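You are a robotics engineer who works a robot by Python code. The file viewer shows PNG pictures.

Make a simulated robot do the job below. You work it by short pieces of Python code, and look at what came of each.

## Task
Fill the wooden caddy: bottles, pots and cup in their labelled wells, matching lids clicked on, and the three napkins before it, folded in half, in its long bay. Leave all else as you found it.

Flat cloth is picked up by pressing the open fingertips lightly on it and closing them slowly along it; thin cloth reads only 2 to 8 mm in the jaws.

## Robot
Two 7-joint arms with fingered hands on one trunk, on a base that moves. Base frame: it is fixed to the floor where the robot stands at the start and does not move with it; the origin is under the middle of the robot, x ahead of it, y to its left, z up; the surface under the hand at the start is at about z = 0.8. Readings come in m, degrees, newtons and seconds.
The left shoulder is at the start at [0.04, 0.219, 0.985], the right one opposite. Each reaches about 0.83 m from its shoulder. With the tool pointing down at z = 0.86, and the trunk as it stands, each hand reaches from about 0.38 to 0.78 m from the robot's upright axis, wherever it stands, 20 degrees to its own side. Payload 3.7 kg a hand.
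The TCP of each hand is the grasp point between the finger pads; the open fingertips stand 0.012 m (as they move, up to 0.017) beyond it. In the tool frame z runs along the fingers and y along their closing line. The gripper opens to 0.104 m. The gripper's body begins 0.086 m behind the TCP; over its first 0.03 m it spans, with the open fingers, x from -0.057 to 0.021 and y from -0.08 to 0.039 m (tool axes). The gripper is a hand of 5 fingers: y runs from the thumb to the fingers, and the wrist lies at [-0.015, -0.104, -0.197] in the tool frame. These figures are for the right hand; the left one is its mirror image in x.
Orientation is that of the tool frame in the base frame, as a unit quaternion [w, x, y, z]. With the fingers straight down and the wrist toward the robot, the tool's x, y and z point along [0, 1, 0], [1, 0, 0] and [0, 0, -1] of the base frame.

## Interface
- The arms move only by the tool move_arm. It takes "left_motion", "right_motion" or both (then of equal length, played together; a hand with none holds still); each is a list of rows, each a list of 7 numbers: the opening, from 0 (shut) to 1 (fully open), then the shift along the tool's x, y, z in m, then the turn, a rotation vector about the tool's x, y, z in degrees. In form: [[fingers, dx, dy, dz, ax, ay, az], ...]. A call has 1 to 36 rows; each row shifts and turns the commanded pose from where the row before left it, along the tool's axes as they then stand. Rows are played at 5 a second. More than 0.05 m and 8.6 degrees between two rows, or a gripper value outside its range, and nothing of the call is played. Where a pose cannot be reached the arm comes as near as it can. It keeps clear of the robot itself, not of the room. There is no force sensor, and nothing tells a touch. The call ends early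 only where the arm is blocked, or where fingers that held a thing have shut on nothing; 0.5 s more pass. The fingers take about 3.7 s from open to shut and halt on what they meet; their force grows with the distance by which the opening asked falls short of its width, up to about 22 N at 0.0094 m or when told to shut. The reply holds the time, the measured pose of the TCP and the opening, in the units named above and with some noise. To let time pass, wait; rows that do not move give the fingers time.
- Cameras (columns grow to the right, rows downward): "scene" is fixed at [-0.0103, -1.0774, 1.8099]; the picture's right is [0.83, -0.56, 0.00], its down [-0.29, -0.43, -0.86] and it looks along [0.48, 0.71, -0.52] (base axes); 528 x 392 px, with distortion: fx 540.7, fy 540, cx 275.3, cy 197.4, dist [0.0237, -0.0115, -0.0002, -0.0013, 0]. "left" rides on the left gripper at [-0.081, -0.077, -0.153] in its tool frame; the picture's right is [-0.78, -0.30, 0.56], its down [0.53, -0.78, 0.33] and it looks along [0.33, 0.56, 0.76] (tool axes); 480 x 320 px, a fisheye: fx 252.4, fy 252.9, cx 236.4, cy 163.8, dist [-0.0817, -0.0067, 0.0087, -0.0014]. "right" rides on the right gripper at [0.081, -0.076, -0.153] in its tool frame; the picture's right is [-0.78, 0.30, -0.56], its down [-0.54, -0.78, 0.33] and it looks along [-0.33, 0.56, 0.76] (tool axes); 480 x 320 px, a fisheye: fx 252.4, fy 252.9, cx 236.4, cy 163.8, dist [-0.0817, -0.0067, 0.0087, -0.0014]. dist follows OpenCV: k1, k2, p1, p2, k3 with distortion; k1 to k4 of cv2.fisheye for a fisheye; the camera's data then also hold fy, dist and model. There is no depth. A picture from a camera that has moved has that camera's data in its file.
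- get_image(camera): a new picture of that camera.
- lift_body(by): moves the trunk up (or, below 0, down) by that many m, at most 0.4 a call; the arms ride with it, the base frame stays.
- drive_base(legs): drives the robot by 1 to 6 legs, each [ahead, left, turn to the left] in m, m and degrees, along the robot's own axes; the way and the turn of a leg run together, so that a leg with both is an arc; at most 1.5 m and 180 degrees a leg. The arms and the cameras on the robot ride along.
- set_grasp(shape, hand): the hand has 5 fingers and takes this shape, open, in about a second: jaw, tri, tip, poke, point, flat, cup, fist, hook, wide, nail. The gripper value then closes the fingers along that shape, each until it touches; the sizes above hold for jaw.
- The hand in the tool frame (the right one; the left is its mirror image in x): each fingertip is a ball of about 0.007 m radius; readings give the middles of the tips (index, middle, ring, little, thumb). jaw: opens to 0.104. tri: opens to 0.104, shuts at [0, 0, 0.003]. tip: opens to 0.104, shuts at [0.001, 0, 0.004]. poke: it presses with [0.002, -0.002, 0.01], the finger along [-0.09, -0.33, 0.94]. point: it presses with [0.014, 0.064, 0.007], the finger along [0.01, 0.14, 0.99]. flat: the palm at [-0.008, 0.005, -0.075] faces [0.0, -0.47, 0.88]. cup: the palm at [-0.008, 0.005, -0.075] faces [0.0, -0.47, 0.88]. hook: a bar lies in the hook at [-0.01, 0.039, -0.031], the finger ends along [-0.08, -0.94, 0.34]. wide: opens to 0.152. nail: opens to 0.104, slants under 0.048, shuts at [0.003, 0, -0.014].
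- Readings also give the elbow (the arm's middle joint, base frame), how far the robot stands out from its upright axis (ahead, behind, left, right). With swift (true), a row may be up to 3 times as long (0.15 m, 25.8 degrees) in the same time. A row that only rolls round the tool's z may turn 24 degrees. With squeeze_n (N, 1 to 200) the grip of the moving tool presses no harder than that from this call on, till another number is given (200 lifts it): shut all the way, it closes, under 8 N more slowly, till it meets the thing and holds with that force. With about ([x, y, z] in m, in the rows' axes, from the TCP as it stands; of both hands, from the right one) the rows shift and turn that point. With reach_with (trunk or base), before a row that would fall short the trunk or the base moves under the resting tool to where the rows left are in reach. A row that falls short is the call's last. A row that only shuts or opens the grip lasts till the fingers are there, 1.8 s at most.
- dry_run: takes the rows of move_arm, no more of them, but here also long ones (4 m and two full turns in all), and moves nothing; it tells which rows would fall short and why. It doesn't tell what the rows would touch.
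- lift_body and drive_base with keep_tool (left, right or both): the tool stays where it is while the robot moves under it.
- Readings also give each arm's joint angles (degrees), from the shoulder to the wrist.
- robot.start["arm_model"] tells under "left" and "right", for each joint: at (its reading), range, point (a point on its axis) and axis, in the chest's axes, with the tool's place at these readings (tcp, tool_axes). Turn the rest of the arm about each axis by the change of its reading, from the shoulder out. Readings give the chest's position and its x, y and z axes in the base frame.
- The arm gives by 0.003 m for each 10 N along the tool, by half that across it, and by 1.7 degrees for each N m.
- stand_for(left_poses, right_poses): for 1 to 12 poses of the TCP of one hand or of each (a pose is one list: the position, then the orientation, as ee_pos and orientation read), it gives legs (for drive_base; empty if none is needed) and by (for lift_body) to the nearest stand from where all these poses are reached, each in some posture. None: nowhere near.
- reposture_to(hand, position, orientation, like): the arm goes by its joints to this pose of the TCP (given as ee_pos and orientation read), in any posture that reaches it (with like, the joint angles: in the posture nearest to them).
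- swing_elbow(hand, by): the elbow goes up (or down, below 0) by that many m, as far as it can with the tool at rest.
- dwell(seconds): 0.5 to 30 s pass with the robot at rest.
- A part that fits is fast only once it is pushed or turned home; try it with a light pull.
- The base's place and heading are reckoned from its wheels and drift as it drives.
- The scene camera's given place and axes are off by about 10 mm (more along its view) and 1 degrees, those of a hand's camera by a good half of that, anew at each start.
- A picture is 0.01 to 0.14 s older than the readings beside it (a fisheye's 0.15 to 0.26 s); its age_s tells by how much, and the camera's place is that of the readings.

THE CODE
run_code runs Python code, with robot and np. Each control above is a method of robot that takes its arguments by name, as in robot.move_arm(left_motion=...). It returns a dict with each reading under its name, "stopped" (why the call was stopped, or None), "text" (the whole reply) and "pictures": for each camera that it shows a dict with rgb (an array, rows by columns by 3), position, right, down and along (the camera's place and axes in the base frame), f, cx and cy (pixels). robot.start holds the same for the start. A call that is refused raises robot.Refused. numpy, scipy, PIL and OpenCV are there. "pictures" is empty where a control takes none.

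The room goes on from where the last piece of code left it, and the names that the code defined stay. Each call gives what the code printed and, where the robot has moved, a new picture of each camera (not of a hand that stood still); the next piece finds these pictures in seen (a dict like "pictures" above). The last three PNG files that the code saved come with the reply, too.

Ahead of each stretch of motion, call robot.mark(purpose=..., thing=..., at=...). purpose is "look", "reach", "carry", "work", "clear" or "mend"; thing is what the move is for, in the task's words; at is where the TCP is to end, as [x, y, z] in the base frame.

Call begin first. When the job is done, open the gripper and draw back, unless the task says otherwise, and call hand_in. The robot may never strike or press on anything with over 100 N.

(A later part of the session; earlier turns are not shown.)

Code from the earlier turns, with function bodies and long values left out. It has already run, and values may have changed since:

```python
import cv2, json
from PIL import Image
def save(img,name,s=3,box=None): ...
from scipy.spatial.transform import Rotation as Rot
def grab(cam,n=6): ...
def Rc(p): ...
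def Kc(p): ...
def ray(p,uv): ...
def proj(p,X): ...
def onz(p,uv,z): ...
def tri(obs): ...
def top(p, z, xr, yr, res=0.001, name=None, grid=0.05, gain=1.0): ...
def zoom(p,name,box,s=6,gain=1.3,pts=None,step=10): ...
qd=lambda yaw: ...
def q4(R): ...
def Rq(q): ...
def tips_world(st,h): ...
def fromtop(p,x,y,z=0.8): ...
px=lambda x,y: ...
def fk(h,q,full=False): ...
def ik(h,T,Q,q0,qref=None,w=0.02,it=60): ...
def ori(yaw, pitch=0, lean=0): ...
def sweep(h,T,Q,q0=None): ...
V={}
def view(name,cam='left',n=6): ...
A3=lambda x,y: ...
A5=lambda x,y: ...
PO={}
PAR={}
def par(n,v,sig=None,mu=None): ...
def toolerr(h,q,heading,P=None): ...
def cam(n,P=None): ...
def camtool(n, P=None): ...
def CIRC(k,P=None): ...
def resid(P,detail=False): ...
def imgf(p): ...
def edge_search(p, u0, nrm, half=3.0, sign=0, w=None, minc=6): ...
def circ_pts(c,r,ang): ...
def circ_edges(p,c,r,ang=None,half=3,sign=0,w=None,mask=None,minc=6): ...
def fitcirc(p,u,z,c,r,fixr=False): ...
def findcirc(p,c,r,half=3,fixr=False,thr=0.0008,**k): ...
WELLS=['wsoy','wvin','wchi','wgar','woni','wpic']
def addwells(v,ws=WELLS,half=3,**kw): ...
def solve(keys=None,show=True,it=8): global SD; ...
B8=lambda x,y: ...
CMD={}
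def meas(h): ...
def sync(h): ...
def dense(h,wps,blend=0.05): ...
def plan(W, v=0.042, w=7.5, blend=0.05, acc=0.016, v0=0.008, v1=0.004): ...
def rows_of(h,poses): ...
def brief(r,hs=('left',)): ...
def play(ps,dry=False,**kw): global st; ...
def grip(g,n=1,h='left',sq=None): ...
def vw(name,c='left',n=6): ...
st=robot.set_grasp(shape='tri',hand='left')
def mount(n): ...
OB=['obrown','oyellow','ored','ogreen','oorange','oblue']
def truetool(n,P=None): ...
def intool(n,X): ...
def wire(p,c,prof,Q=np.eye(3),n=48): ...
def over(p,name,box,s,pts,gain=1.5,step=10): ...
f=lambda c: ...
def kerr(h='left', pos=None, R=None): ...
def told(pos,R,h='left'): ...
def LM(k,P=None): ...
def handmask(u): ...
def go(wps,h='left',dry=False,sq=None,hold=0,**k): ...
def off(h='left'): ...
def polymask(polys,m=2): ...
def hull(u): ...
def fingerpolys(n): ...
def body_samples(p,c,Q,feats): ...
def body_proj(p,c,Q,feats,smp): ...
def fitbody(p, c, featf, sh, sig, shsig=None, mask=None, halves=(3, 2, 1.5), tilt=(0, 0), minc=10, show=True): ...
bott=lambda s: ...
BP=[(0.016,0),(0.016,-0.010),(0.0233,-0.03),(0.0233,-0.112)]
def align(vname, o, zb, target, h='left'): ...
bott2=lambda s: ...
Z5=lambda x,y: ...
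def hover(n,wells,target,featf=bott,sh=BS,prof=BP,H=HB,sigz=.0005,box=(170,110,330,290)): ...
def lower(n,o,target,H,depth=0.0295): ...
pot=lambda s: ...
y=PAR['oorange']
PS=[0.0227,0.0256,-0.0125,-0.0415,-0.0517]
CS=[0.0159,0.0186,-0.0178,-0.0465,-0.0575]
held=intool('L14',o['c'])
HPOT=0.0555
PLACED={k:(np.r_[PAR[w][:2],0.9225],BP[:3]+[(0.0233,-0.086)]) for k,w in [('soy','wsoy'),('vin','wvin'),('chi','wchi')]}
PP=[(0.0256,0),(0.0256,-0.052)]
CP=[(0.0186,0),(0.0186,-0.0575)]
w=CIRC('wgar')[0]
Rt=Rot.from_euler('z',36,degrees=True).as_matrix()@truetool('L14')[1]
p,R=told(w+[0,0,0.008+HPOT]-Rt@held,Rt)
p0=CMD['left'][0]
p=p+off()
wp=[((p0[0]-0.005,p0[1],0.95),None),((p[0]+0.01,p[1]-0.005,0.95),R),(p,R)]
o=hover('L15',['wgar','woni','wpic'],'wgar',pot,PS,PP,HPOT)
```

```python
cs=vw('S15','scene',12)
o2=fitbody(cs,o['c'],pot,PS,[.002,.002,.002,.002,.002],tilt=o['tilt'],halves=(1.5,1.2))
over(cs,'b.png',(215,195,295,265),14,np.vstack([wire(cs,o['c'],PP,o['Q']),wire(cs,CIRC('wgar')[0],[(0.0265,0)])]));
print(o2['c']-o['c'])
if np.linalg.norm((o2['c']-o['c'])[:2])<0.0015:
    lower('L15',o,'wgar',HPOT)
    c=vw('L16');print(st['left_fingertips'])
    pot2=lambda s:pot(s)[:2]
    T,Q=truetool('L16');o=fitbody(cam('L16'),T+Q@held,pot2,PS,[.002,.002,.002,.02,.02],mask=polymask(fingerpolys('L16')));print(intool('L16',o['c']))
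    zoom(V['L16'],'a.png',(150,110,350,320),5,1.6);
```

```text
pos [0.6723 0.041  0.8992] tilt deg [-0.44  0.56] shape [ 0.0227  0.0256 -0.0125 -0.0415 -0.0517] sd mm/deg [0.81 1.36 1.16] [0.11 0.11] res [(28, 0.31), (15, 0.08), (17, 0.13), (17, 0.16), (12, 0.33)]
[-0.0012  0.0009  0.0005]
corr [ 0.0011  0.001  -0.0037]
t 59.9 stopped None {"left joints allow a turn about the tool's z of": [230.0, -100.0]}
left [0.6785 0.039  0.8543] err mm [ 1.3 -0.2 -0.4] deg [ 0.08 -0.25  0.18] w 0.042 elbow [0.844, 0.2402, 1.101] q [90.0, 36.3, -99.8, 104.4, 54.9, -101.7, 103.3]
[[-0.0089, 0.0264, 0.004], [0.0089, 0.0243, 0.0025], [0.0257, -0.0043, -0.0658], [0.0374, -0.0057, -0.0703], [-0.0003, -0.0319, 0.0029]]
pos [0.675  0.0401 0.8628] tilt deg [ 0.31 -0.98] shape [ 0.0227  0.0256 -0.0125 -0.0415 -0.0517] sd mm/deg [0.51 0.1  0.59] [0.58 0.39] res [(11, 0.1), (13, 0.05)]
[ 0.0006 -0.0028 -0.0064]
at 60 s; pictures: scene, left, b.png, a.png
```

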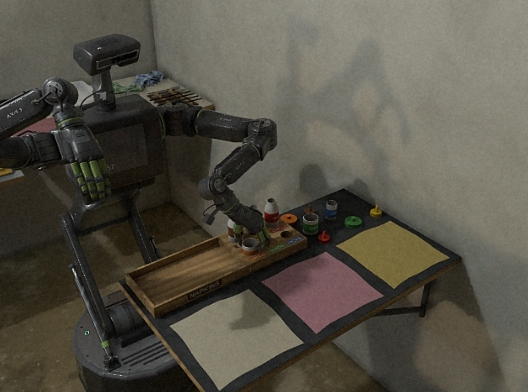

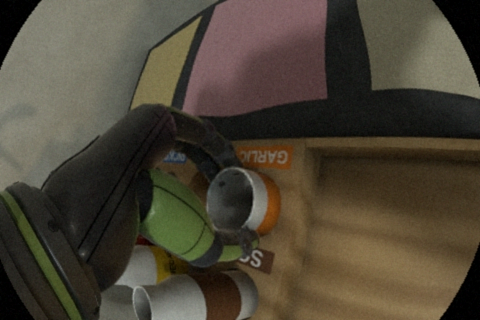

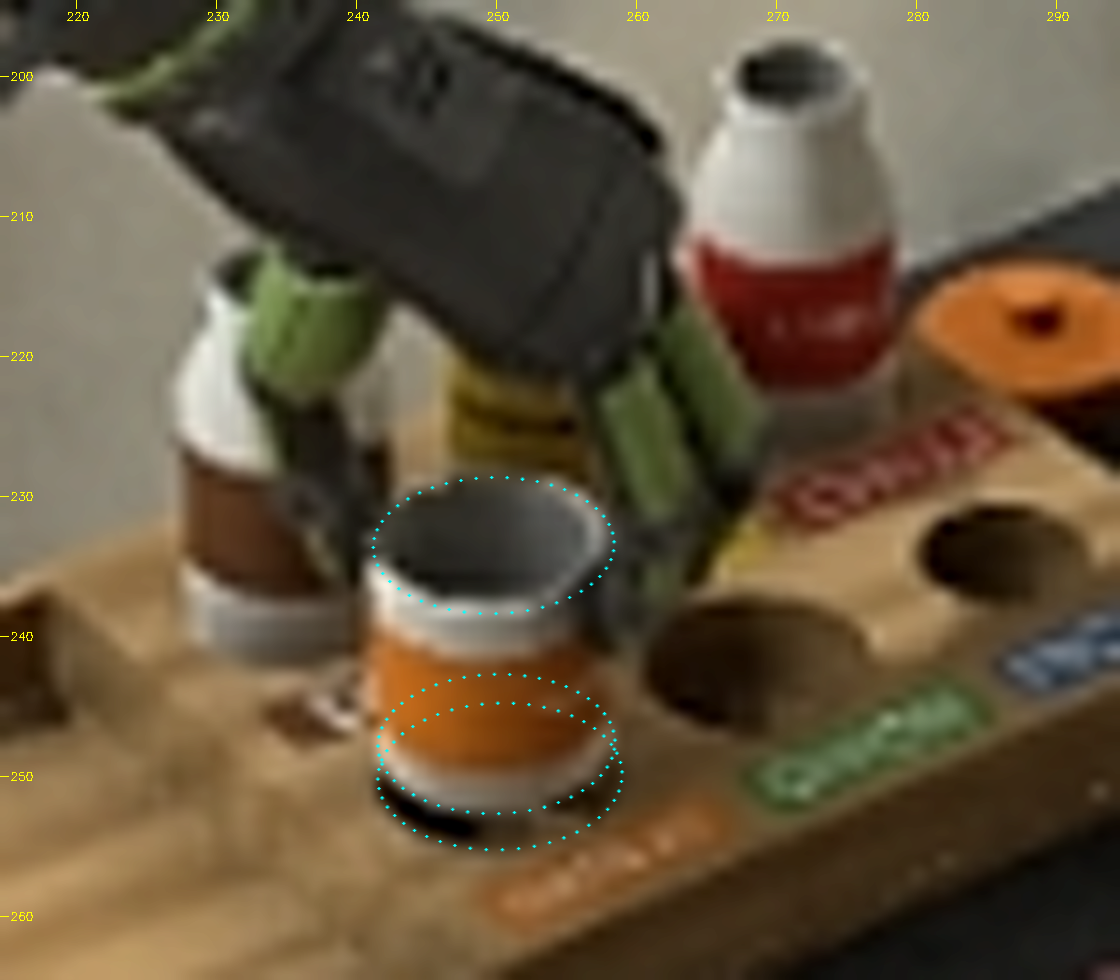

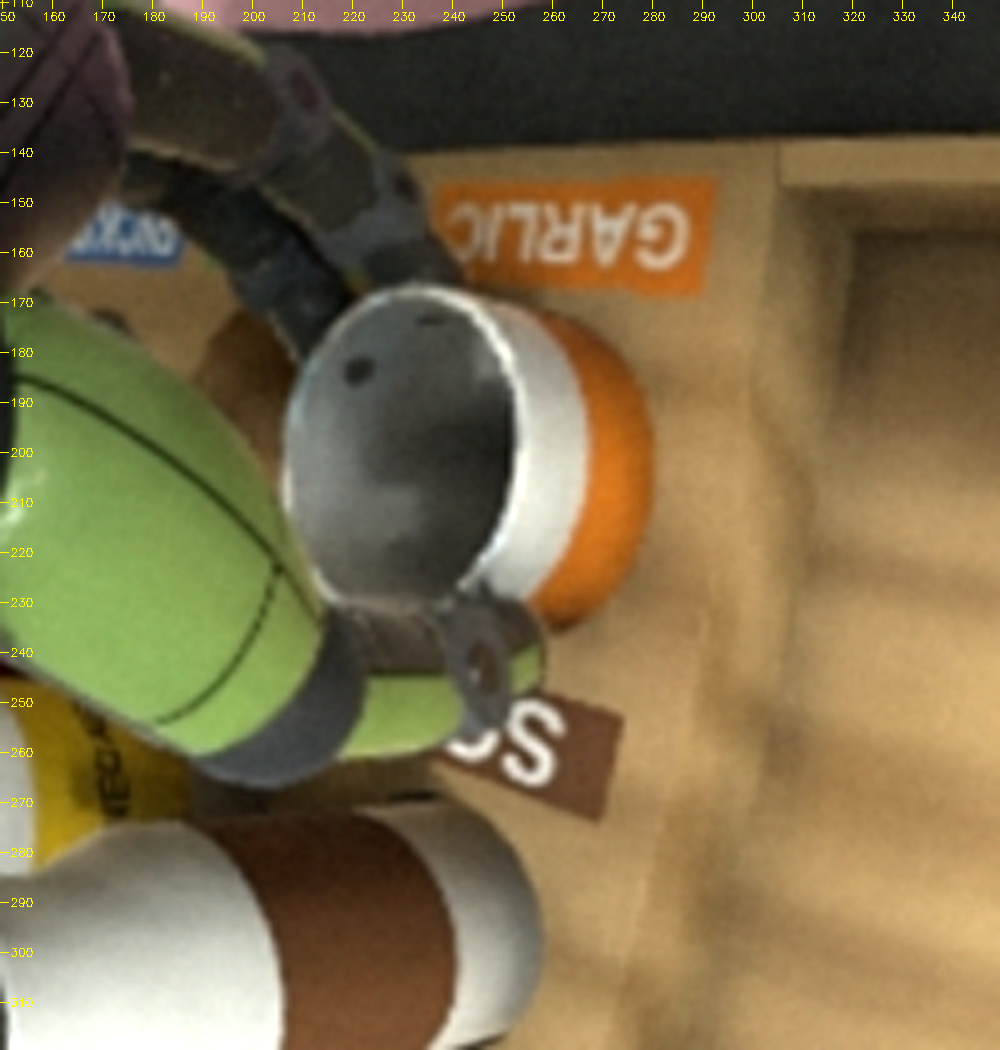

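```python
PLACED['gar']=(np.r_[PAR['wgar'][:2],0.8625],[(0.0256,0),(0.0256,-0.026)])
robot.mark(purpose="clear",thing="garlic pot",at=[0.675,0.04,0.94])
grip(0.62)
robot.mark(purpose="reach",thing="onion pot",at=[0.92,0.067,0.848])
sync('left');p0=CMD['left'][0]
y=PAR['ogreen'];Rt=ori(-48);p,R=told(y[:3]-[0,0,0.010]-Rt@[0,-0.002,0.0035],Rt);print(p)
wp=[((p0[0],p0[1],0.955),None,0.68),((p[0],p[1]-0.003,0.945),R,0.7),(p,R,None)]
go(wp,dry=True)
go(wp,blend=[0.035,0.04],v=[0.03,0.042,0.025],hold=1)
c=vw('L17')
addwells('L17',['ogreen','wpic','woni'],half=3,mask=polymask(fingerpolys('L17')));solve(['vL17'])
o=fitbody(cam('L17'),y[:3],pot,PS,[.003,.003,.0003,.002,.002],mask=polymask(fingerpolys('L17')));held=intool('L17',o['c']);print(held,intool('L17',o['c']-[0,0,0.010]))
zoom(V['L17'],'a.png',(150,60,450,320),4,1.6);
```

```text
t 61.2 stopped None {"left joints allow a turn about the tool's z of": [230.0, -100.0]}
left [0.6786 0.039  0.8541] err mm [ 1.4 -0.2 -0.6] deg [ 0.08 -0.25  0.18] w 0.064 elbow [0.844, 0.2402, 1.101] q [89.9, 36.3, -99.8, 104.4, 54.8, -101.7, 103.2]
[0.9218 0.0666 0.8458]
12 rows: every row is in reach
left fingertips at the last pose, as now bent (base frame): [[0.941, 0.032, 0.841], [0.954, 0.044, 0.842], [0.935, 0.088, 0.903], [0.943, 0.098, 0.91], [0.895, 0.097, 0.842]]
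t 65.2 stopped None {"left joints allow a turn about the tool's z of": [170.0, -140.0]}
left [0.9214 0.0674 0.8458] err mm [-0.4  0.8  0. ] deg [ 0.15  0.18 -0.13] w 0.0715 elbow [0.968, 0.4211, 1.1041] q [92.8, 76.7, -104.5, 105.2, 50.4, -67.9, 78.6]
L17 ogreen [0.9192 0.067  0.8549] 0.023 18 0.11
L17 wpic [0.8133 0.0515 0.8365] 0.0198 30 0.09
L17 woni [0.7433 0.0465 0.8365] 0.0268 19 0.11
cost 117.5254797604012 2353
vL17 [ 0.0006 -0.0005 -0.0005  0.0002 -0.0006  0.0004] +- [0.0001 0.0001 0.0003 0.0015 0.0014 0.001 ]
pos [0.9197 0.0666 0.8547] tilt deg [ 0.04 -0.09] shape [ 0.0227  0.0256 -0.0125 -0.0415 -0.0517] sd mm/deg [0.13 0.07 0.24] [0.09 0.09] res [(20, 0.38), (16, 0.19), (15, 0.22), (17, 0.09), (8, 0.47)]
[-0.0002 -0.0017 -0.0068] [-0.0002 -0.0017  0.0032]
at 65 s; pictures: scene, left, a.png
```

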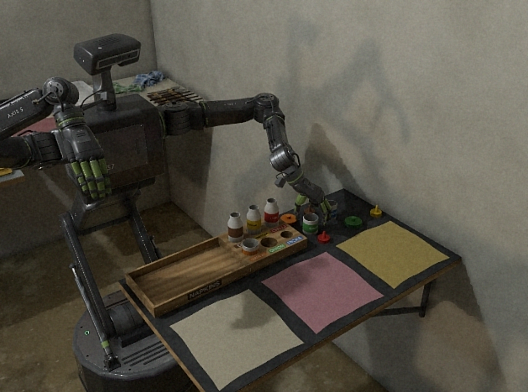

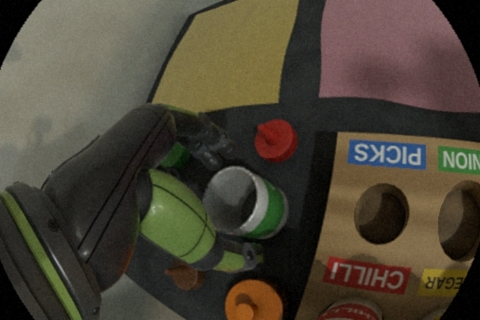

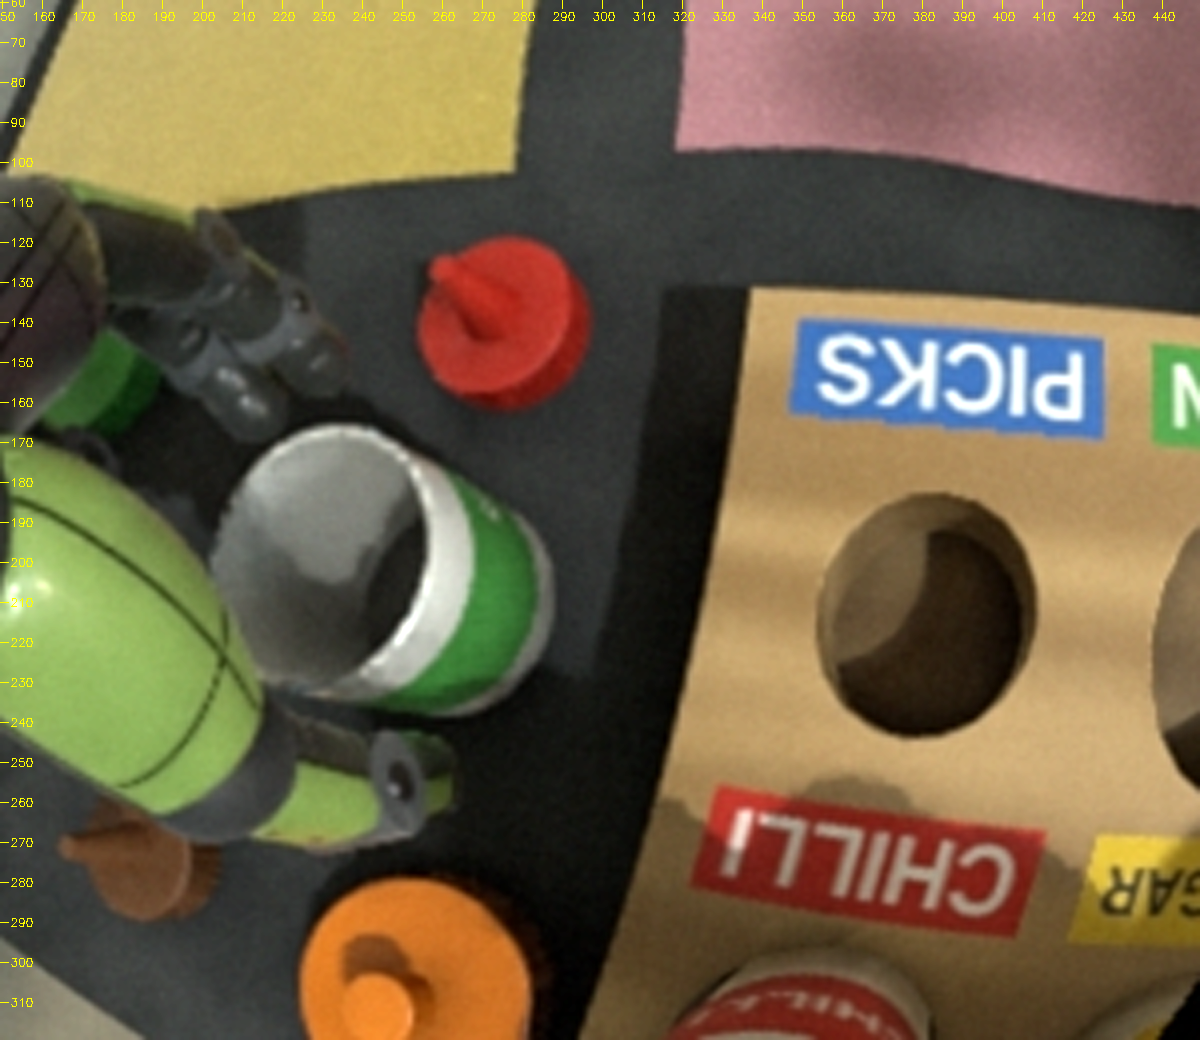

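```python
Z4=lambda x,y:(150+(x+.5)/4-.5,60+(y+.5)/4-.5)
for k,xy in dict(yNW=(515,171),pNE=(675,152),cSE=(751,288)).items(): PO['L17',k]=np.array(Z4(*xy))
grip(0,sq=10);print(st['left_fingertips'])
w=CIRC('woni')[0];Rt=truetool('L17')[1];p,R=told(w+[0,0,0.008+HPOT]-Rt@held,Rt);p0=CMD['left'][0]
robot.mark(purpose="carry",thing="onion pot",at=[float(w[0]),float(w[1]),0.856])
p=p+off()
wp=[((p0[0],p0[1]-0.005,0.92),None),((p[0],p[1]-0.002,0.92),R),(p,R)]
go(wp,blend=[0.025,0.03],hold=1)
o=hover('L18',['woni','wpic'],'woni',pot,PS,PP,HPOT)
cs=vw('S18','scene',12)
o2=fitbody(cs,o['c'],pot,PS,[.002,.002,.002,.002,.002],tilt=o['tilt'],halves=(1.5,1.2));print(o2['c']-o['c'])
```

```text
t 67.1 stopped None {"left joints allow a turn about the tool's z of": [170.0, -140.0]}
left [0.9215 0.0673 0.846 ] err mm [-0.3  0.7  0.2] deg [ 0.15  0.18 -0.13] w 0.0405 elbow [0.968, 0.4211, 1.1041] q [92.8, 76.7, -104.5, 105.2, 50.4, -67.9, 78.6]
[[-0.0087, 0.0269, 0.0037], [0.0089, 0.0269, 0.004], [0.0249, -0.0063, -0.0602], [0.0357, -0.0077, -0.0647], [0.0009, -0.0313, 0.0024]]
t 69.3 stopped None {"left joints allow a turn about the tool's z of": [240.0, -90.0]}
left [0.7462 0.045  0.8909] err mm [-0.7  0.1  0.3] deg [ 0.01 -0.08  0.07] w 0.0405 elbow [0.9161, 0.3121, 1.1278] q [98.0, 54.5, -102.8, 114.0, 55.1, -89.0, 100.6]
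L18 woni [0.7424 0.0463 0.8365] 0.0264 14 0.13
L18 wpic none
cost 122.8880001154843 2379
L18 woni [0.7439 0.0461 0.8365] 0.0264 14 0.13
L18 wpic none
cost 122.89039723275579 2379
view err [ 0.0013 -0.0002  0.0005 -0.     -0.0003 -0.    ] expected [0.745  0.0453 0.9005]
pos [0.7449 0.0463 0.9004] tilt deg [0.11 0.18] shape [ 0.0227  0.0256 -0.0125 -0.0415 -0.0517] sd mm/deg [0.24 0.13 0.41] [0.21 0.16] res [(11, 0.47), (12, 0.17), (14, 0.16), (17, 0.09), (4, 0.61)]
bottom [0.7448 0.0464 0.8449] well (array([0.7442, 0.0461, 0.8365]), np.float64(0.026526067808218087))
pos [0.7435 0.0468 0.9   ] tilt deg [0.09 0.22] shape [ 0.0227  0.0256 -0.0125 -0.0415 -0.0517] sd mm/deg [0.87 1.34 1.14] [0.11 0.11] res [(30, 0.43), (15, 0.08), (16, 0.11), (17, 0.1), (11, 0.15)]
[-0.0014  0.0005 -0.0004]
at 69 s; pictures: scene, left, a.png
```

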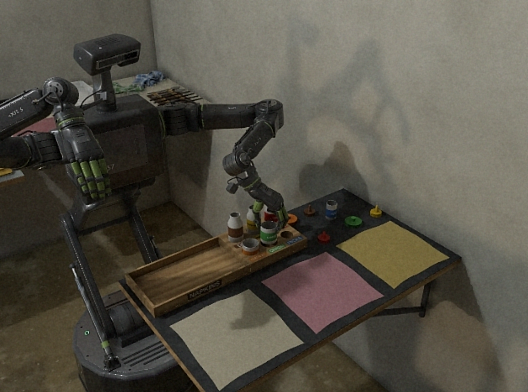

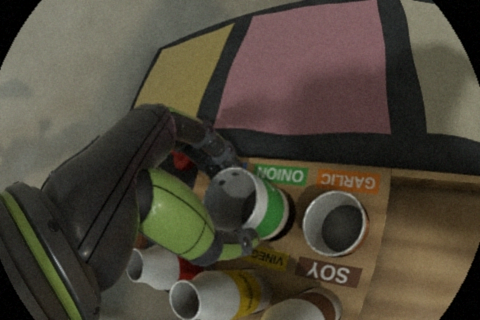

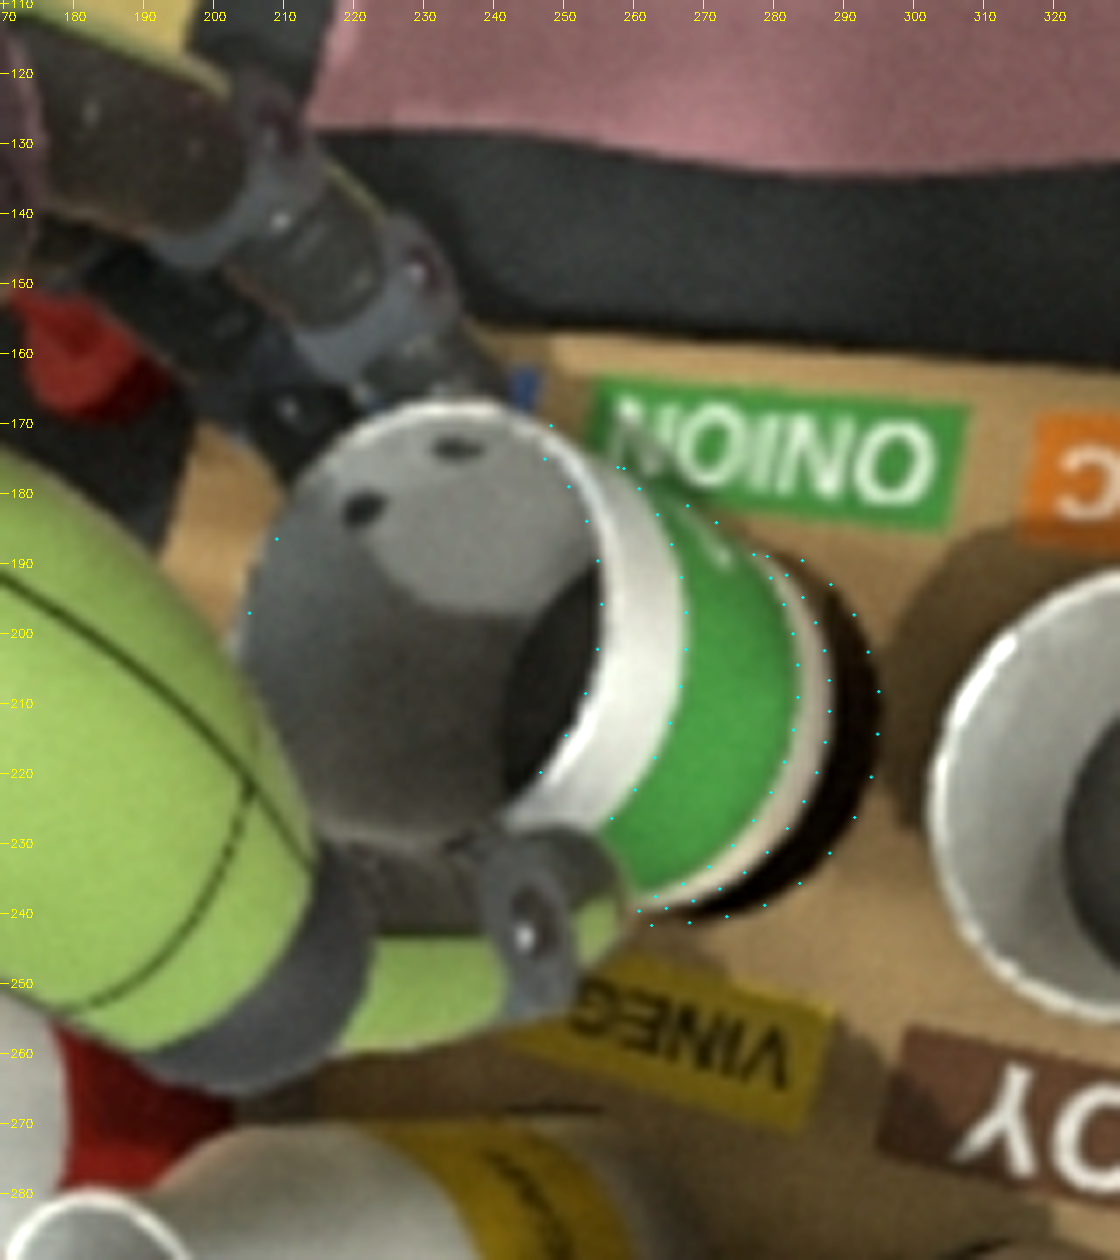

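```python
o['c']=(o['c']+o2['c'])/2
lower('L18',o,'woni',HPOT)
c=vw('L19');print(st['left_fingertips'])
T,Q=truetool('L19');o=fitbody(cam('L19'),T+Q@held,pot2,PS,[.002,.002,.002,.02,.02],mask=polymask(fingerpolys('L19')));print(intool('L19',o['c']))
if abs(o['c'][2]-0.8625)<0.002:
    PLACED['oni']=(np.r_[PAR['woni'][:2],0.8625],[(0.0256,0),(0.0256,-0.026)])
    robot.mark(purpose="clear",thing="onion pot",at=[0.744,0.046,0.93])
    grip(0.62)
    robot.mark(purpose="reach",thing="picks cup",at=[1.028,0.094,0.851])
    sync('left');p0=CMD['left'][0]
    y=PAR['oblue'];Rt=ori(-48);p,R=told(y[:3]-[0,0,0.012]-Rt@[0,-0.002,0.0035],Rt);print(p)
    wp=[((p0[0],p0[1],0.955),None,0.62),((p[0],p[1]-0.003,0.94),R,0.58),(p,R,None)]
    go(wp,blend=[0.035,0.04],v=[0.03,0.042,0.025],hold=1)
    c=vw('L20')
    addwells('L20',['oblue','wpic'],half=3,mask=polymask(fingerpolys('L20')));solve(['vL20'])
    o=fitbody(cam('L20'),y[:3],pot,CS,[.003,.003,.0003,.002,.002],mask=polymask(fingerpolys('L20')));held=intool('L20',o['c']);print(held,intool('L20',o['c']-[0,0,0.012]))
    zoom(V['L20'],'a.png',(150,60,450,320),4,1.6);
```

```text
corr [-0.     -0.0004 -0.0052]
t 71.6 stopped None {"left joints allow a turn about the tool's z of": [240.0, -90.0]}
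left [0.7466 0.0444 0.8539] err mm [-0.3 -0.   0.9] deg [ 0.07  0.21 -0.07] w 0.0405 elbow [0.9141, 0.3079, 1.115] q [94.2, 53.9, -105.6, 113.0, 50.8, -85.4, 103.5]
[[-0.0087, 0.0269, 0.0037], [0.0089, 0.0269, 0.004], [0.0247, -0.0038, -0.0656], [0.0365, -0.0051, -0.0714], [0.0009, -0.0313, 0.0024]]
pos [0.7455 0.0451 0.8614] tilt deg [ 0.4  -1.06] shape [ 0.0227  0.0256 -0.0125 -0.0415 -0.0517] sd mm/deg [0.47 0.15 0.78] [0.76 0.45] res [(10, 0.2), (12, 0.1)]
[ 0.001  -0.0012 -0.0052]
t 72.9 stopped None {"left joints allow a turn about the tool's z of": [240.0, -90.0]}
left [0.7469 0.0448 0.8524] err mm [ 0.   0.4 -0.6] deg [ 0.22  0.15 -0.07] w 0.0658 elbow [0.9141, 0.3081, 1.114] q [94.1, 53.9, -105.6, 113.0, 50.7, -85.3, 103.5]
[1.0304 0.0947 0.8484]
t 77.2 stopped None {"left joints allow a turn about the tool's z of": [110.0, -130.0]}
left [1.0301 0.096  0.8486] err mm [-0.3  1.3  0.2] deg [-0.38  0.15  0.39] w 0.0605 elbow [0.977, 0.4722, 1.1031] q [94.1, 85.9, -104.9, 94.2, 57.0, -57.0, 60.2]
L20 oblue [1.028  0.0948 0.8597] 0.0161 25 0.13
L20 wpic none
cost 124.34753654418094 2416
vL20 [ 0.0002 -0.0005  0.0001  0.      0.      0.    ] +- [0.0004 0.0002 0.0005 0.0015 0.0015 0.0015]
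pos [1.0284 0.0942 0.8595] tilt deg [-0.02 -0.18] shape [ 0.0159  0.0186 -0.0178 -0.0465 -0.0575] sd mm/deg [0.15 0.06 0.22] [0.09 0.09] res [(26, 0.34), (17, 0.19), (7, 0.26), (17, 0.12), (11, 0.26)]
[-0.0005 -0.0011 -0.008 ] [-0.0004 -0.0011  0.004 ]
at 77 s; pictures: scene, left, a.png
```

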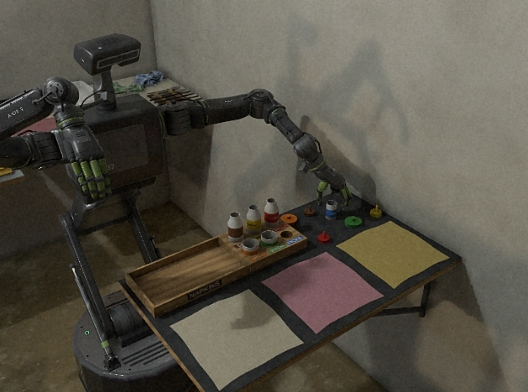

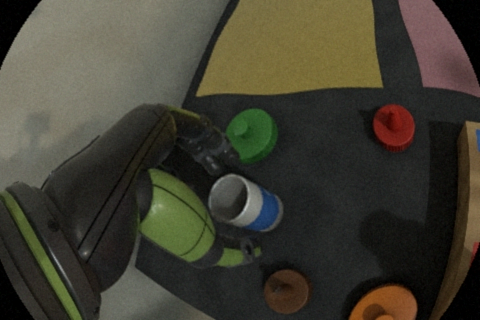

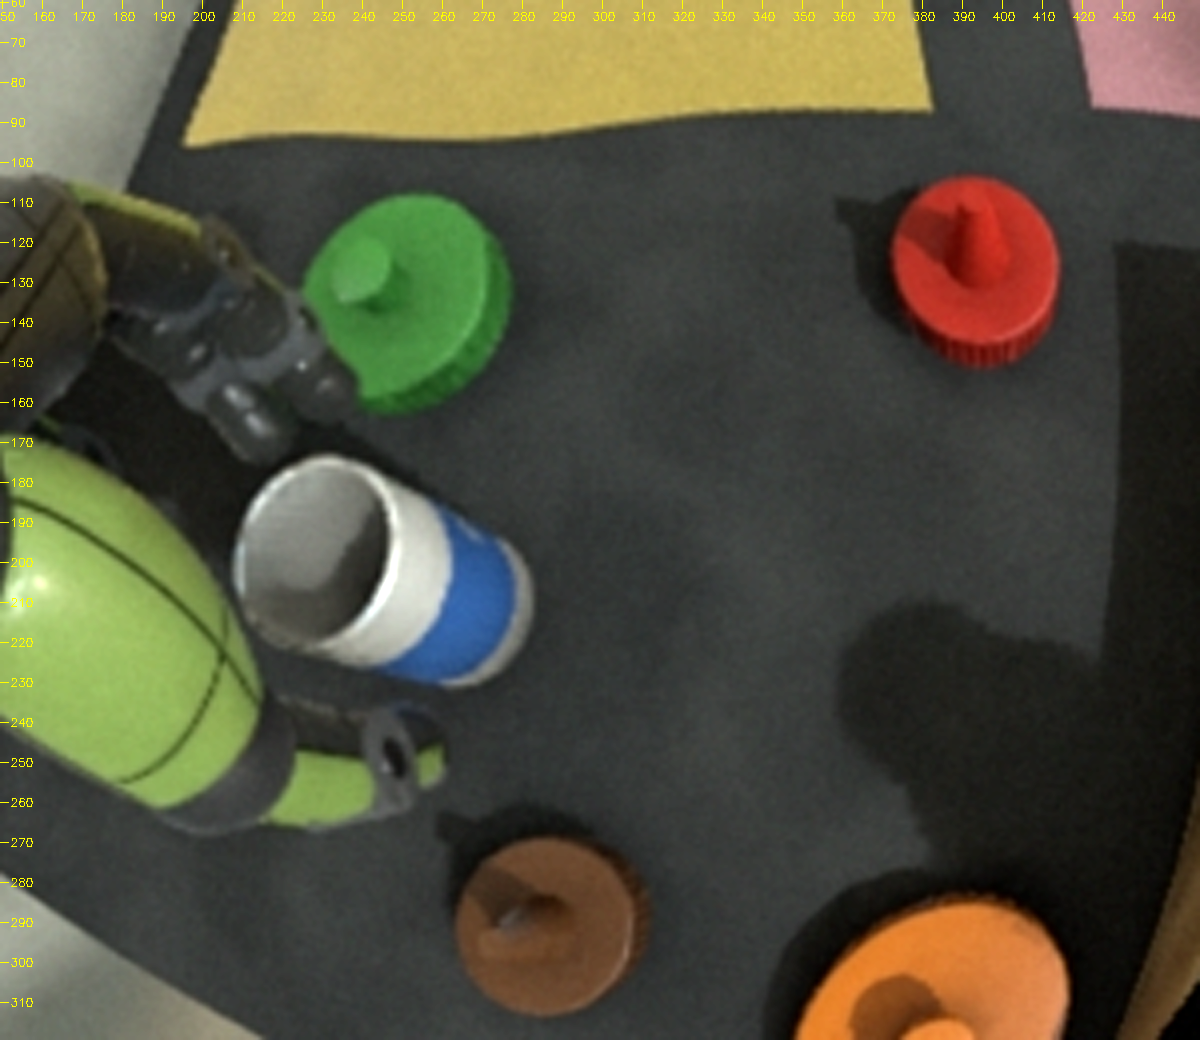

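```python
for k,xy in dict(yNW=(934,111),pNE=(1091,107),yNE=(183,148)).items(): PO['L20',k]=np.array(Z4(*xy))
HCUP=0.061
grip(0,sq=10);print(st['left_fingertips'])
w=CIRC('wpic')[0];Rt=truetool('L20')[1];p,R=told(w+[0,0,0.008+HCUP]-Rt@held,Rt);p0=CMD['left'][0]
robot.mark(purpose="carry",thing="picks cup",at=[float(w[0]),float(w[1]),0.86])
p=p+off()
wp=[((p0[0],p0[1]-0.005,0.925),None),((p[0],p[1]-0.002,0.925),R),(p,R)]
go(wp,blend=[0.025,0.03],hold=1)
o=hover('L21',['wpic'],'wpic',pot,CS,CP,HCUP)
cs=vw('S21','scene',12)
o2=fitbody(cs,o['c'],pot,CS,[.002,.002,.002,.002,.002],tilt=o['tilt'],halves=(1.5,1.2));print(o2['c']-o['c'])
```

```text
t 79.3 stopped None {"left joints allow a turn about the tool's z of": [110.0, -130.0]}
left [1.03   0.0958 0.8494] err mm [-0.4  1.1  1. ] deg [-0.38  0.15  0.39] w 0.0275 elbow [0.977, 0.4722, 1.1031] q [94.1, 85.9, -104.8, 94.3, 57.0, -57.1, 60.2]
[[-0.0094, 0.0186, 0.0047], [0.0088, 0.021, 0.0039], [0.0251, -0.0071, -0.0612], [0.036, -0.0075, -0.0659], [0.0003, -0.025, 0.0033]]
t 82.0 stopped None {"left joints allow a turn about the tool's z of": [220.0, -120.0]}
left [0.8159 0.0505 0.8951] err mm [-0.6  0.2  1. ] deg [ 0.1  -0.07 -0.06] w 0.028 elbow [0.9463, 0.3609, 1.126] q [99.6, 64.8, -104.1, 112.9, 54.0, -83.1, 91.5]
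L21 wpic [0.8143 0.0513 0.8365] 0.0199 14 0.06
cost 127.13034302877054 2442
L21 wpic [0.8144 0.0511 0.8365] 0.0199 14 0.06
cost 127.13269096288997 2442
view err [ 0.0001 -0.0001 -0.     -0.     -0.     -0.    ] expected [0.8138 0.0501 0.9055]
pos [0.8136 0.0513 0.9055] tilt deg [ 0.61 -0.53] shape [ 0.0159  0.0186 -0.0178 -0.0465 -0.0575] sd mm/deg [0.26 0.12 0.38] [0.19 0.15] res [(13, 0.23), (11, 0.17), (11, 0.15), (17, 0.13), (4, 0.67)]
bottom [0.8142 0.052  0.8445] well (array([0.8139, 0.0512, 0.8365]), np.float64(0.019529932650747504))
pos [0.813  0.052  0.9064] tilt deg [ 0.59 -0.51] shape [ 0.0159  0.0186 -0.0178 -0.0465 -0.0575] sd mm/deg [0.95 1.34 1.12] [0.11 0.11] res [(27, 0.46), (16, 0.07), (14, 0.31), (17, 0.09), (10, 0.22)]
[-0.0006  0.0007  0.0009]
at 82 s; pictures: scene, left, a.png
```

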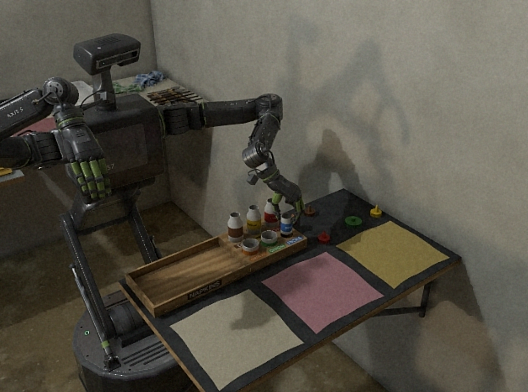

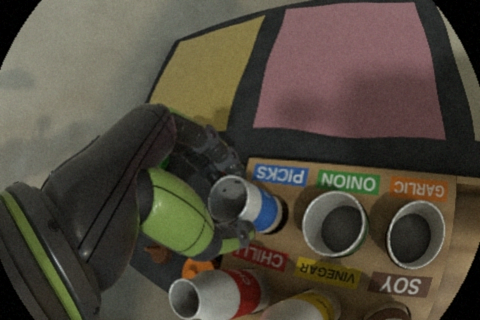

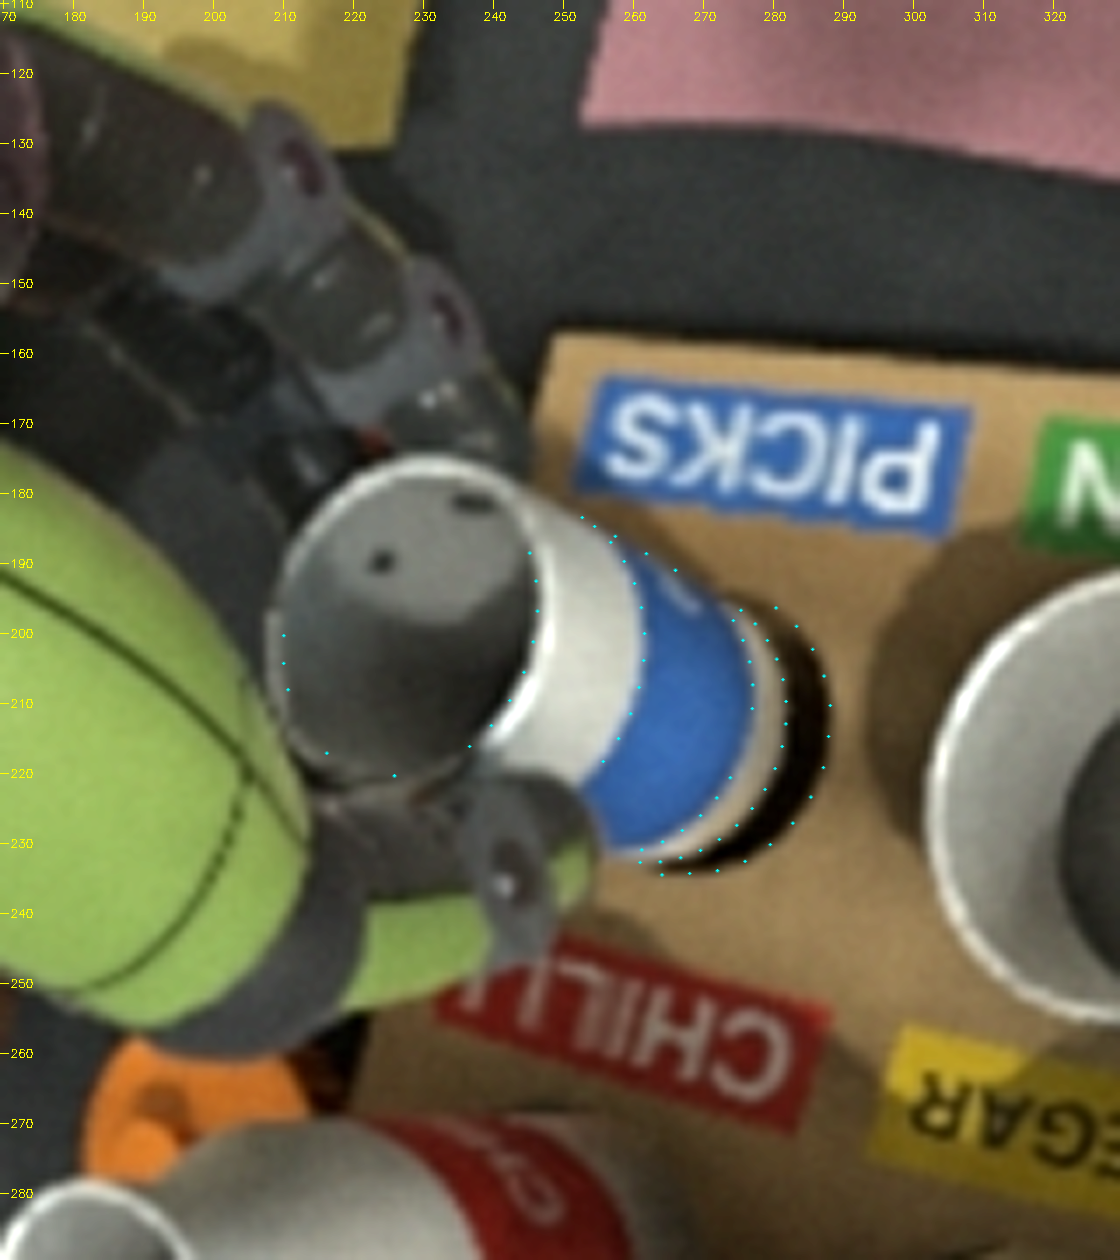

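```python
lower('L21',o,'wpic',HCUP)
c=vw('L22');print(st['left_fingertips'])
T,Q=truetool('L22');o=fitbody(cam('L22'),T+Q@held,pot2,CS,[.002,.002,.002,.02,.02],mask=polymask(fingerpolys('L22')));print(intool('L22',o['c']))
solve(show=['left','zt','zc'],it=4);ZT=PAR['zt'][0];ZC=PAR['zc'][0]
def patch(n,X,half=0.04,px_=360,gain=1.7,pts=None):
    # virtual pinhole view toward X, upright
    p=cam(n);d=np.array(X)-p['position'];D=np.linalg.norm(d);z=d/D;x=np.cross(z,[0,0,1.]);x/=np.linalg.norm(x);y=np.cross(z,x)
    s=np.linspace(-half,half,px_);U,W=np.meshgrid(s,s);P=np.array(X)+U[...,None]*x+W[...,None]*y
    uv=proj(p,P.reshape(-1,3)).astype(np.float32);im=cv2.remap(imgf(p),uv[:,0].reshape(U.shape),uv[:,1].reshape(U.shape),cv2.INTER_CUBIC)
    im=np.clip(im*gain,0,255).astype(np.uint8)
    if pts is not None:
        q=np.array(pts)-p['position'];q=q/(q@z)[:,None]*D
        for a,b in zip(q@x,q@y): cv2.circle(im,(int((a+half)/2/half*(px_-1)*16),int((b+half)/2/half*(px_-1)*16)),12,(0,255,255),-1,cv2.LINE_AA,4)
    cv2.putText(im,'%s el%d'%(n,np.degrees(np.arcsin(-z[2]))),(3,14),0,0.5,(255,255,0),1);return im
LID={'orange':(0.892,0.152),'green':(1.075,0.025),'red':(0.922,-0.003),'brown':(0.98,0.15),'yellow':(1.171,0.022)}
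rows=[[patch(n,(*LID[k],0.818)) for n,k in r_] for r_ in [[('L5','orange'),('L11','orange'),('L14','green'),('L20','green')],[('L20','red'),('L17','red'),('L5','red'),('L11','red')],[('L14','brown'),('L17','brown'),('L9','orange'),('L8','yellow')]]]
Image.fromarray(np.vstack([np.hstack(r_) for r_ in rows])).save('a.png')
```

```text
corr [ 0.0002 -0.0003 -0.0049]
t 83.7 stopped None {"left joints allow a turn about the tool's z of": [230.0, -100.0]}
left [0.8157 0.0502 0.8575] err mm [-1.1  0.2  0.9] deg [ 0.21  0.06 -0.06] w 0.028 elbow [0.9452, 0.359, 1.1129] q [94.6, 64.6, -105.3, 112.3, 49.4, -79.0, 94.9]
[[-0.0094, 0.0186, 0.0047], [0.0088, 0.021, 0.0039], [0.0249, -0.0045, -0.0644], [0.0368, -0.0053, -0.0697], [0.0003, -0.025, 0.0033]]
pos [0.8134 0.0504 0.8682] tilt deg [ 0.82 -1.36] shape [ 0.0159  0.0186 -0.0178 -0.0465 -0.0575] sd mm/deg [0.38 0.11 0.6 ] [0.56 0.41] res [(13, 0.13), (11, 0.09)]
[-0.0003 -0.0017 -0.0083]
cost 120.19789741100983 2448
left [ 0.0023  0.0055  0.0001 -0.0133  0.0022 -0.0072] +- [0.0011 0.001  0.0014 0.002  0.0019 0.0036]
zt [0.7976] +- [0.0019]
zc [0.8355] +- [0.0018]
at 84 s; pictures: scene, left, a.png
```

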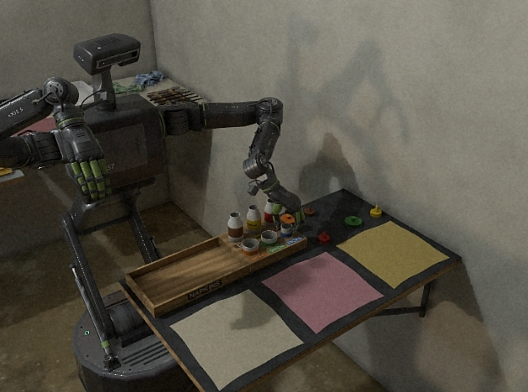

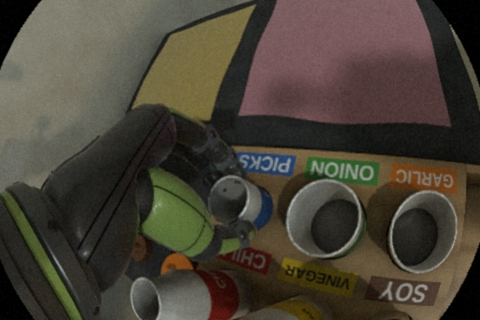

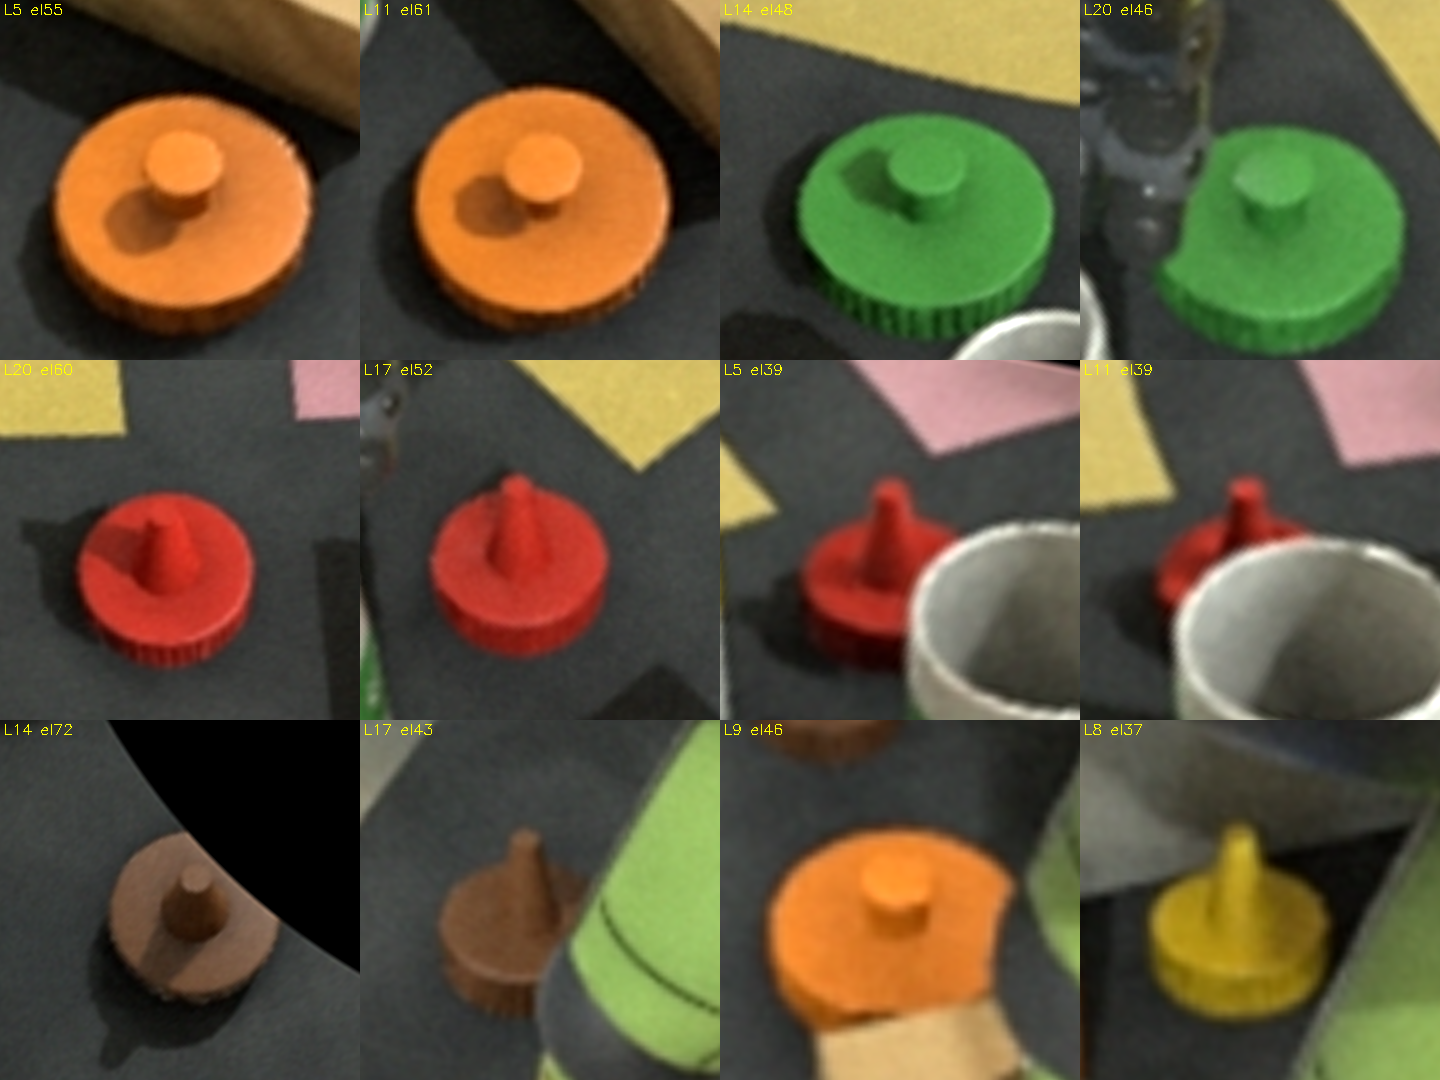

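```python
lidf=lambda s:[('ring',s[0],0.0005,'near',-1,[.5,.5,0]),('ring',s[0]-0.0003,s[1],'far',-1,[.5,.5,0]),('ring',s[0]-0.0003,s[1],'near',-1,[.5,.5,0]),('ring',s[2],s[3],'all')]
LS=[0.028,0.012,0.0085,0.026];KS=[0.019,0.012,0.0033,0.039]
res={}
for k,ns,s_ in [('orange',['L3','L5','L11','L8'],LS),('green',['L3','L5','L14','L20'],LS),('red',['L8','L17','L20'],KS),('brown',['L3','L5','L11','L20'],KS),('yellow',['L8','L3'],KS)]:
    for n in ns:
        print(k,n,end=' ')
        o=fitbody(cam(n),(*LID[k],ZT),lidf,s_,[.003,.003,.0001,.001,.001],[.001,.002,.001,.002],mask=polymask(fingerpolys(n)),halves=(4,2.5,1.5,1.5),minc=5);res[k,n]=o
def onx(p,uv,x):
    d=ray(p,uv);t=(x-p['position'][0])/d[:,0];return p['position']+d*t[:,None]
ct=camtool('L21');print('index PIP, DIP axis',onx(ct,[(213,133),(233.5,155)],-0.017),'thumb IP, MCP',onx(ct,[(242,235)],-0.008),onx(ct,[(205,245)],0))
ct=camtool('L20');print('open .06: index PIP, DIP axis',onx(ct,[Z4(222,243),Z4(307,310)],-0.017))
```

```text
orange L3 pos [0.8868 0.1496 0.7976] tilt deg [-0.  0.] shape [0.03   0.0026 0.0086 0.0159] sd mm/deg [0.26 0.18 0.1 ] [0.06 0.06] res [(17, 0.38), (17, 0.1), (17, 0.19), (32, 0.08)]
orange L5 pos [0.8903 0.1518 0.7976] tilt deg [-0. -0.] shape [0.0293 0.0121 0.0084 0.025 ] sd mm/deg [0.19 0.14 0.1 ] [0.06 0.06] res [(10, 0.23), (17, 0.08), (17, 0.11), (32, 0.1)]
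orange L11 pos [0.8877 0.1464 0.7976] tilt deg [-0.01 -0.  ] shape [0.0307 0.0006 0.009  0.0139] sd mm/deg [0.11 0.17 0.1 ] [0.06 0.06] res [(17, 0.19), (17, 0.1), (17, 0.14), (32, 0.1)]
orange L8 pos [0.8913 0.1538 0.7976] tilt deg [0.01 0.  ] shape [0.0294 0.0095 0.0085 0.0222] sd mm/deg [0.12 0.31 0.1 ] [0.06 0.06] res [(17, 1.11), (12, 0.08), (17, 0.16), (32, 0.15)]
green L3 pos [1.0717 0.0154 0.7976] tilt deg [ 0.   -0.01] shape [0.0302 0.0016 0.0089 0.0147] sd mm/deg [0.13 0.31 0.1 ] [0.06 0.06] res [(15, 0.38), (17, 0.06), (15, 0.17), (32, 0.13)]
green L5 pos [1.0713 0.022  0.7976] tilt deg [-0.01  0.01] shape [0.0282 0.0118 0.0116 0.0272] sd mm/deg [0.39 1.23 0.1 ] [0.06 0.06] res [(1, 2.63), (12, 0.3), (9, 0.23), (21, 0.35)]
green L14 pos [1.0699 0.0206 0.7976] tilt deg [ 0.   -0.02] shape [0.0295 0.0094 0.0088 0.0225] sd mm/deg [0.1  0.26 0.1 ] [0.06 0.06] res [(8, 0.4), (17, 0.16), (17, 0.11), (29, 0.13)]
green L20 pos [1.0797 0.0188 0.7976] tilt deg [-0.   -0.01] shape [0.0308 0.0009 0.0117 0.0194] sd mm/deg [0.23 0.15 0.1 ] [0.06 0.06] res [(13, 0.36), (11, 0.11), (13, 0.39), (16, 0.41)]
red L8 pos [ 0.9259 -0.0059  0.7976] tilt deg [-0.01  0.  ] shape [0.021  0.0005 0.005  0.0298] sd mm/deg [0.07 0.17 0.1 ] [0.06 0.06] res [(17, 0.13), (17, 0.13), (17, 0.15), (19, 0.15)]
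red L17 pos [ 0.9233 -0.0016  0.7976] tilt deg [ 0.01 -0.01] shape [0.0175 0.0139 0.     0.0395] sd mm/deg [0.23 0.15 0.1 ] [0.06 0.06] res [(13, 0.59), (8, 0.3), (8, 0.32), (26, 0.06)]
red L20 pos [ 0.9256 -0.007   0.7976] tilt deg [ 0.   -0.02] shape [0.0213 0.0001 0.     0.0331] sd mm/deg [0.06 0.16 0.1 ] [0.06 0.06] res [(17, 0.06), (17, 0.12), (17, 0.16), (28, 0.1)]
brown L3 pos [0.9784 0.1504 0.7976] tilt deg [0.01 0.  ] shape [0.0207 0.0021 0.0069 0.0412] sd mm/deg [0.13 0.23 0.1 ] [0.06 0.06] res [(17, 0.43), (17, 0.14), (16, 0.23), (17, 0.26)]
brown L5 pos [0.9772 0.1483 0.7976] tilt deg [-0. -0.] shape [0.021  0.0003 0.0038 0.0352] sd mm/deg [0.1  0.16 0.1 ] [0.06 0.06] res [(17, 0.15), (17, 0.09), (17, 0.16), (13, 0.35)]
brown L11 pos [0.9809 0.1474 0.7976] tilt deg [-0.   -0.01] shape [0.021  0.001  0.0048 0.0299] sd mm/deg [0.09 0.19 0.1 ] [0.06 0.06] res [(17, 0.2), (17, 0.16), (17, 0.19), (17, 0.36)]
brown L20 pos [0.9801 0.1537 0.7976] tilt deg [ 0. -0.] shape [0.02   0.0124 0.003  0.0358] sd mm/deg [0.22 0.19 0.1 ] [0.06 0.06] res [(4, 0.53), (17, 0.12), (17, 0.17), (27, 0.12)]
yellow L8 pos [1.171  0.022  0.7976] tilt deg [0. 0.] shape [0.019  0.012  0.0033 0.039 ] sd mm/deg [3.  3.  0.1] [0.06 0.06] res []
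yellow L3 pos [1.1759 0.0248 0.7976] tilt deg [-0. -0.] shape [0.0201 0.0119 0.0033 0.039 ] sd mm/deg [0.24 0.4  0.1 ] [0.06 0.06] res [(9, 0.08), (5, 0.15), (14, 0.23)]
index PIP, DIP axis [[-0.017   0.0382 -0.0287]
 [-0.017   0.027  -0.008 ]] thumb IP, MCP [[-0.008  -0.0354 -0.0179]] [[ 0.     -0.0413 -0.0465]]
open .06: index PIP, DIP axis [[-0.017   0.0485 -0.0345]
 [-0.017   0.0455 -0.0091]]
at 84 s; pictures: none, as the robot has not moved
```

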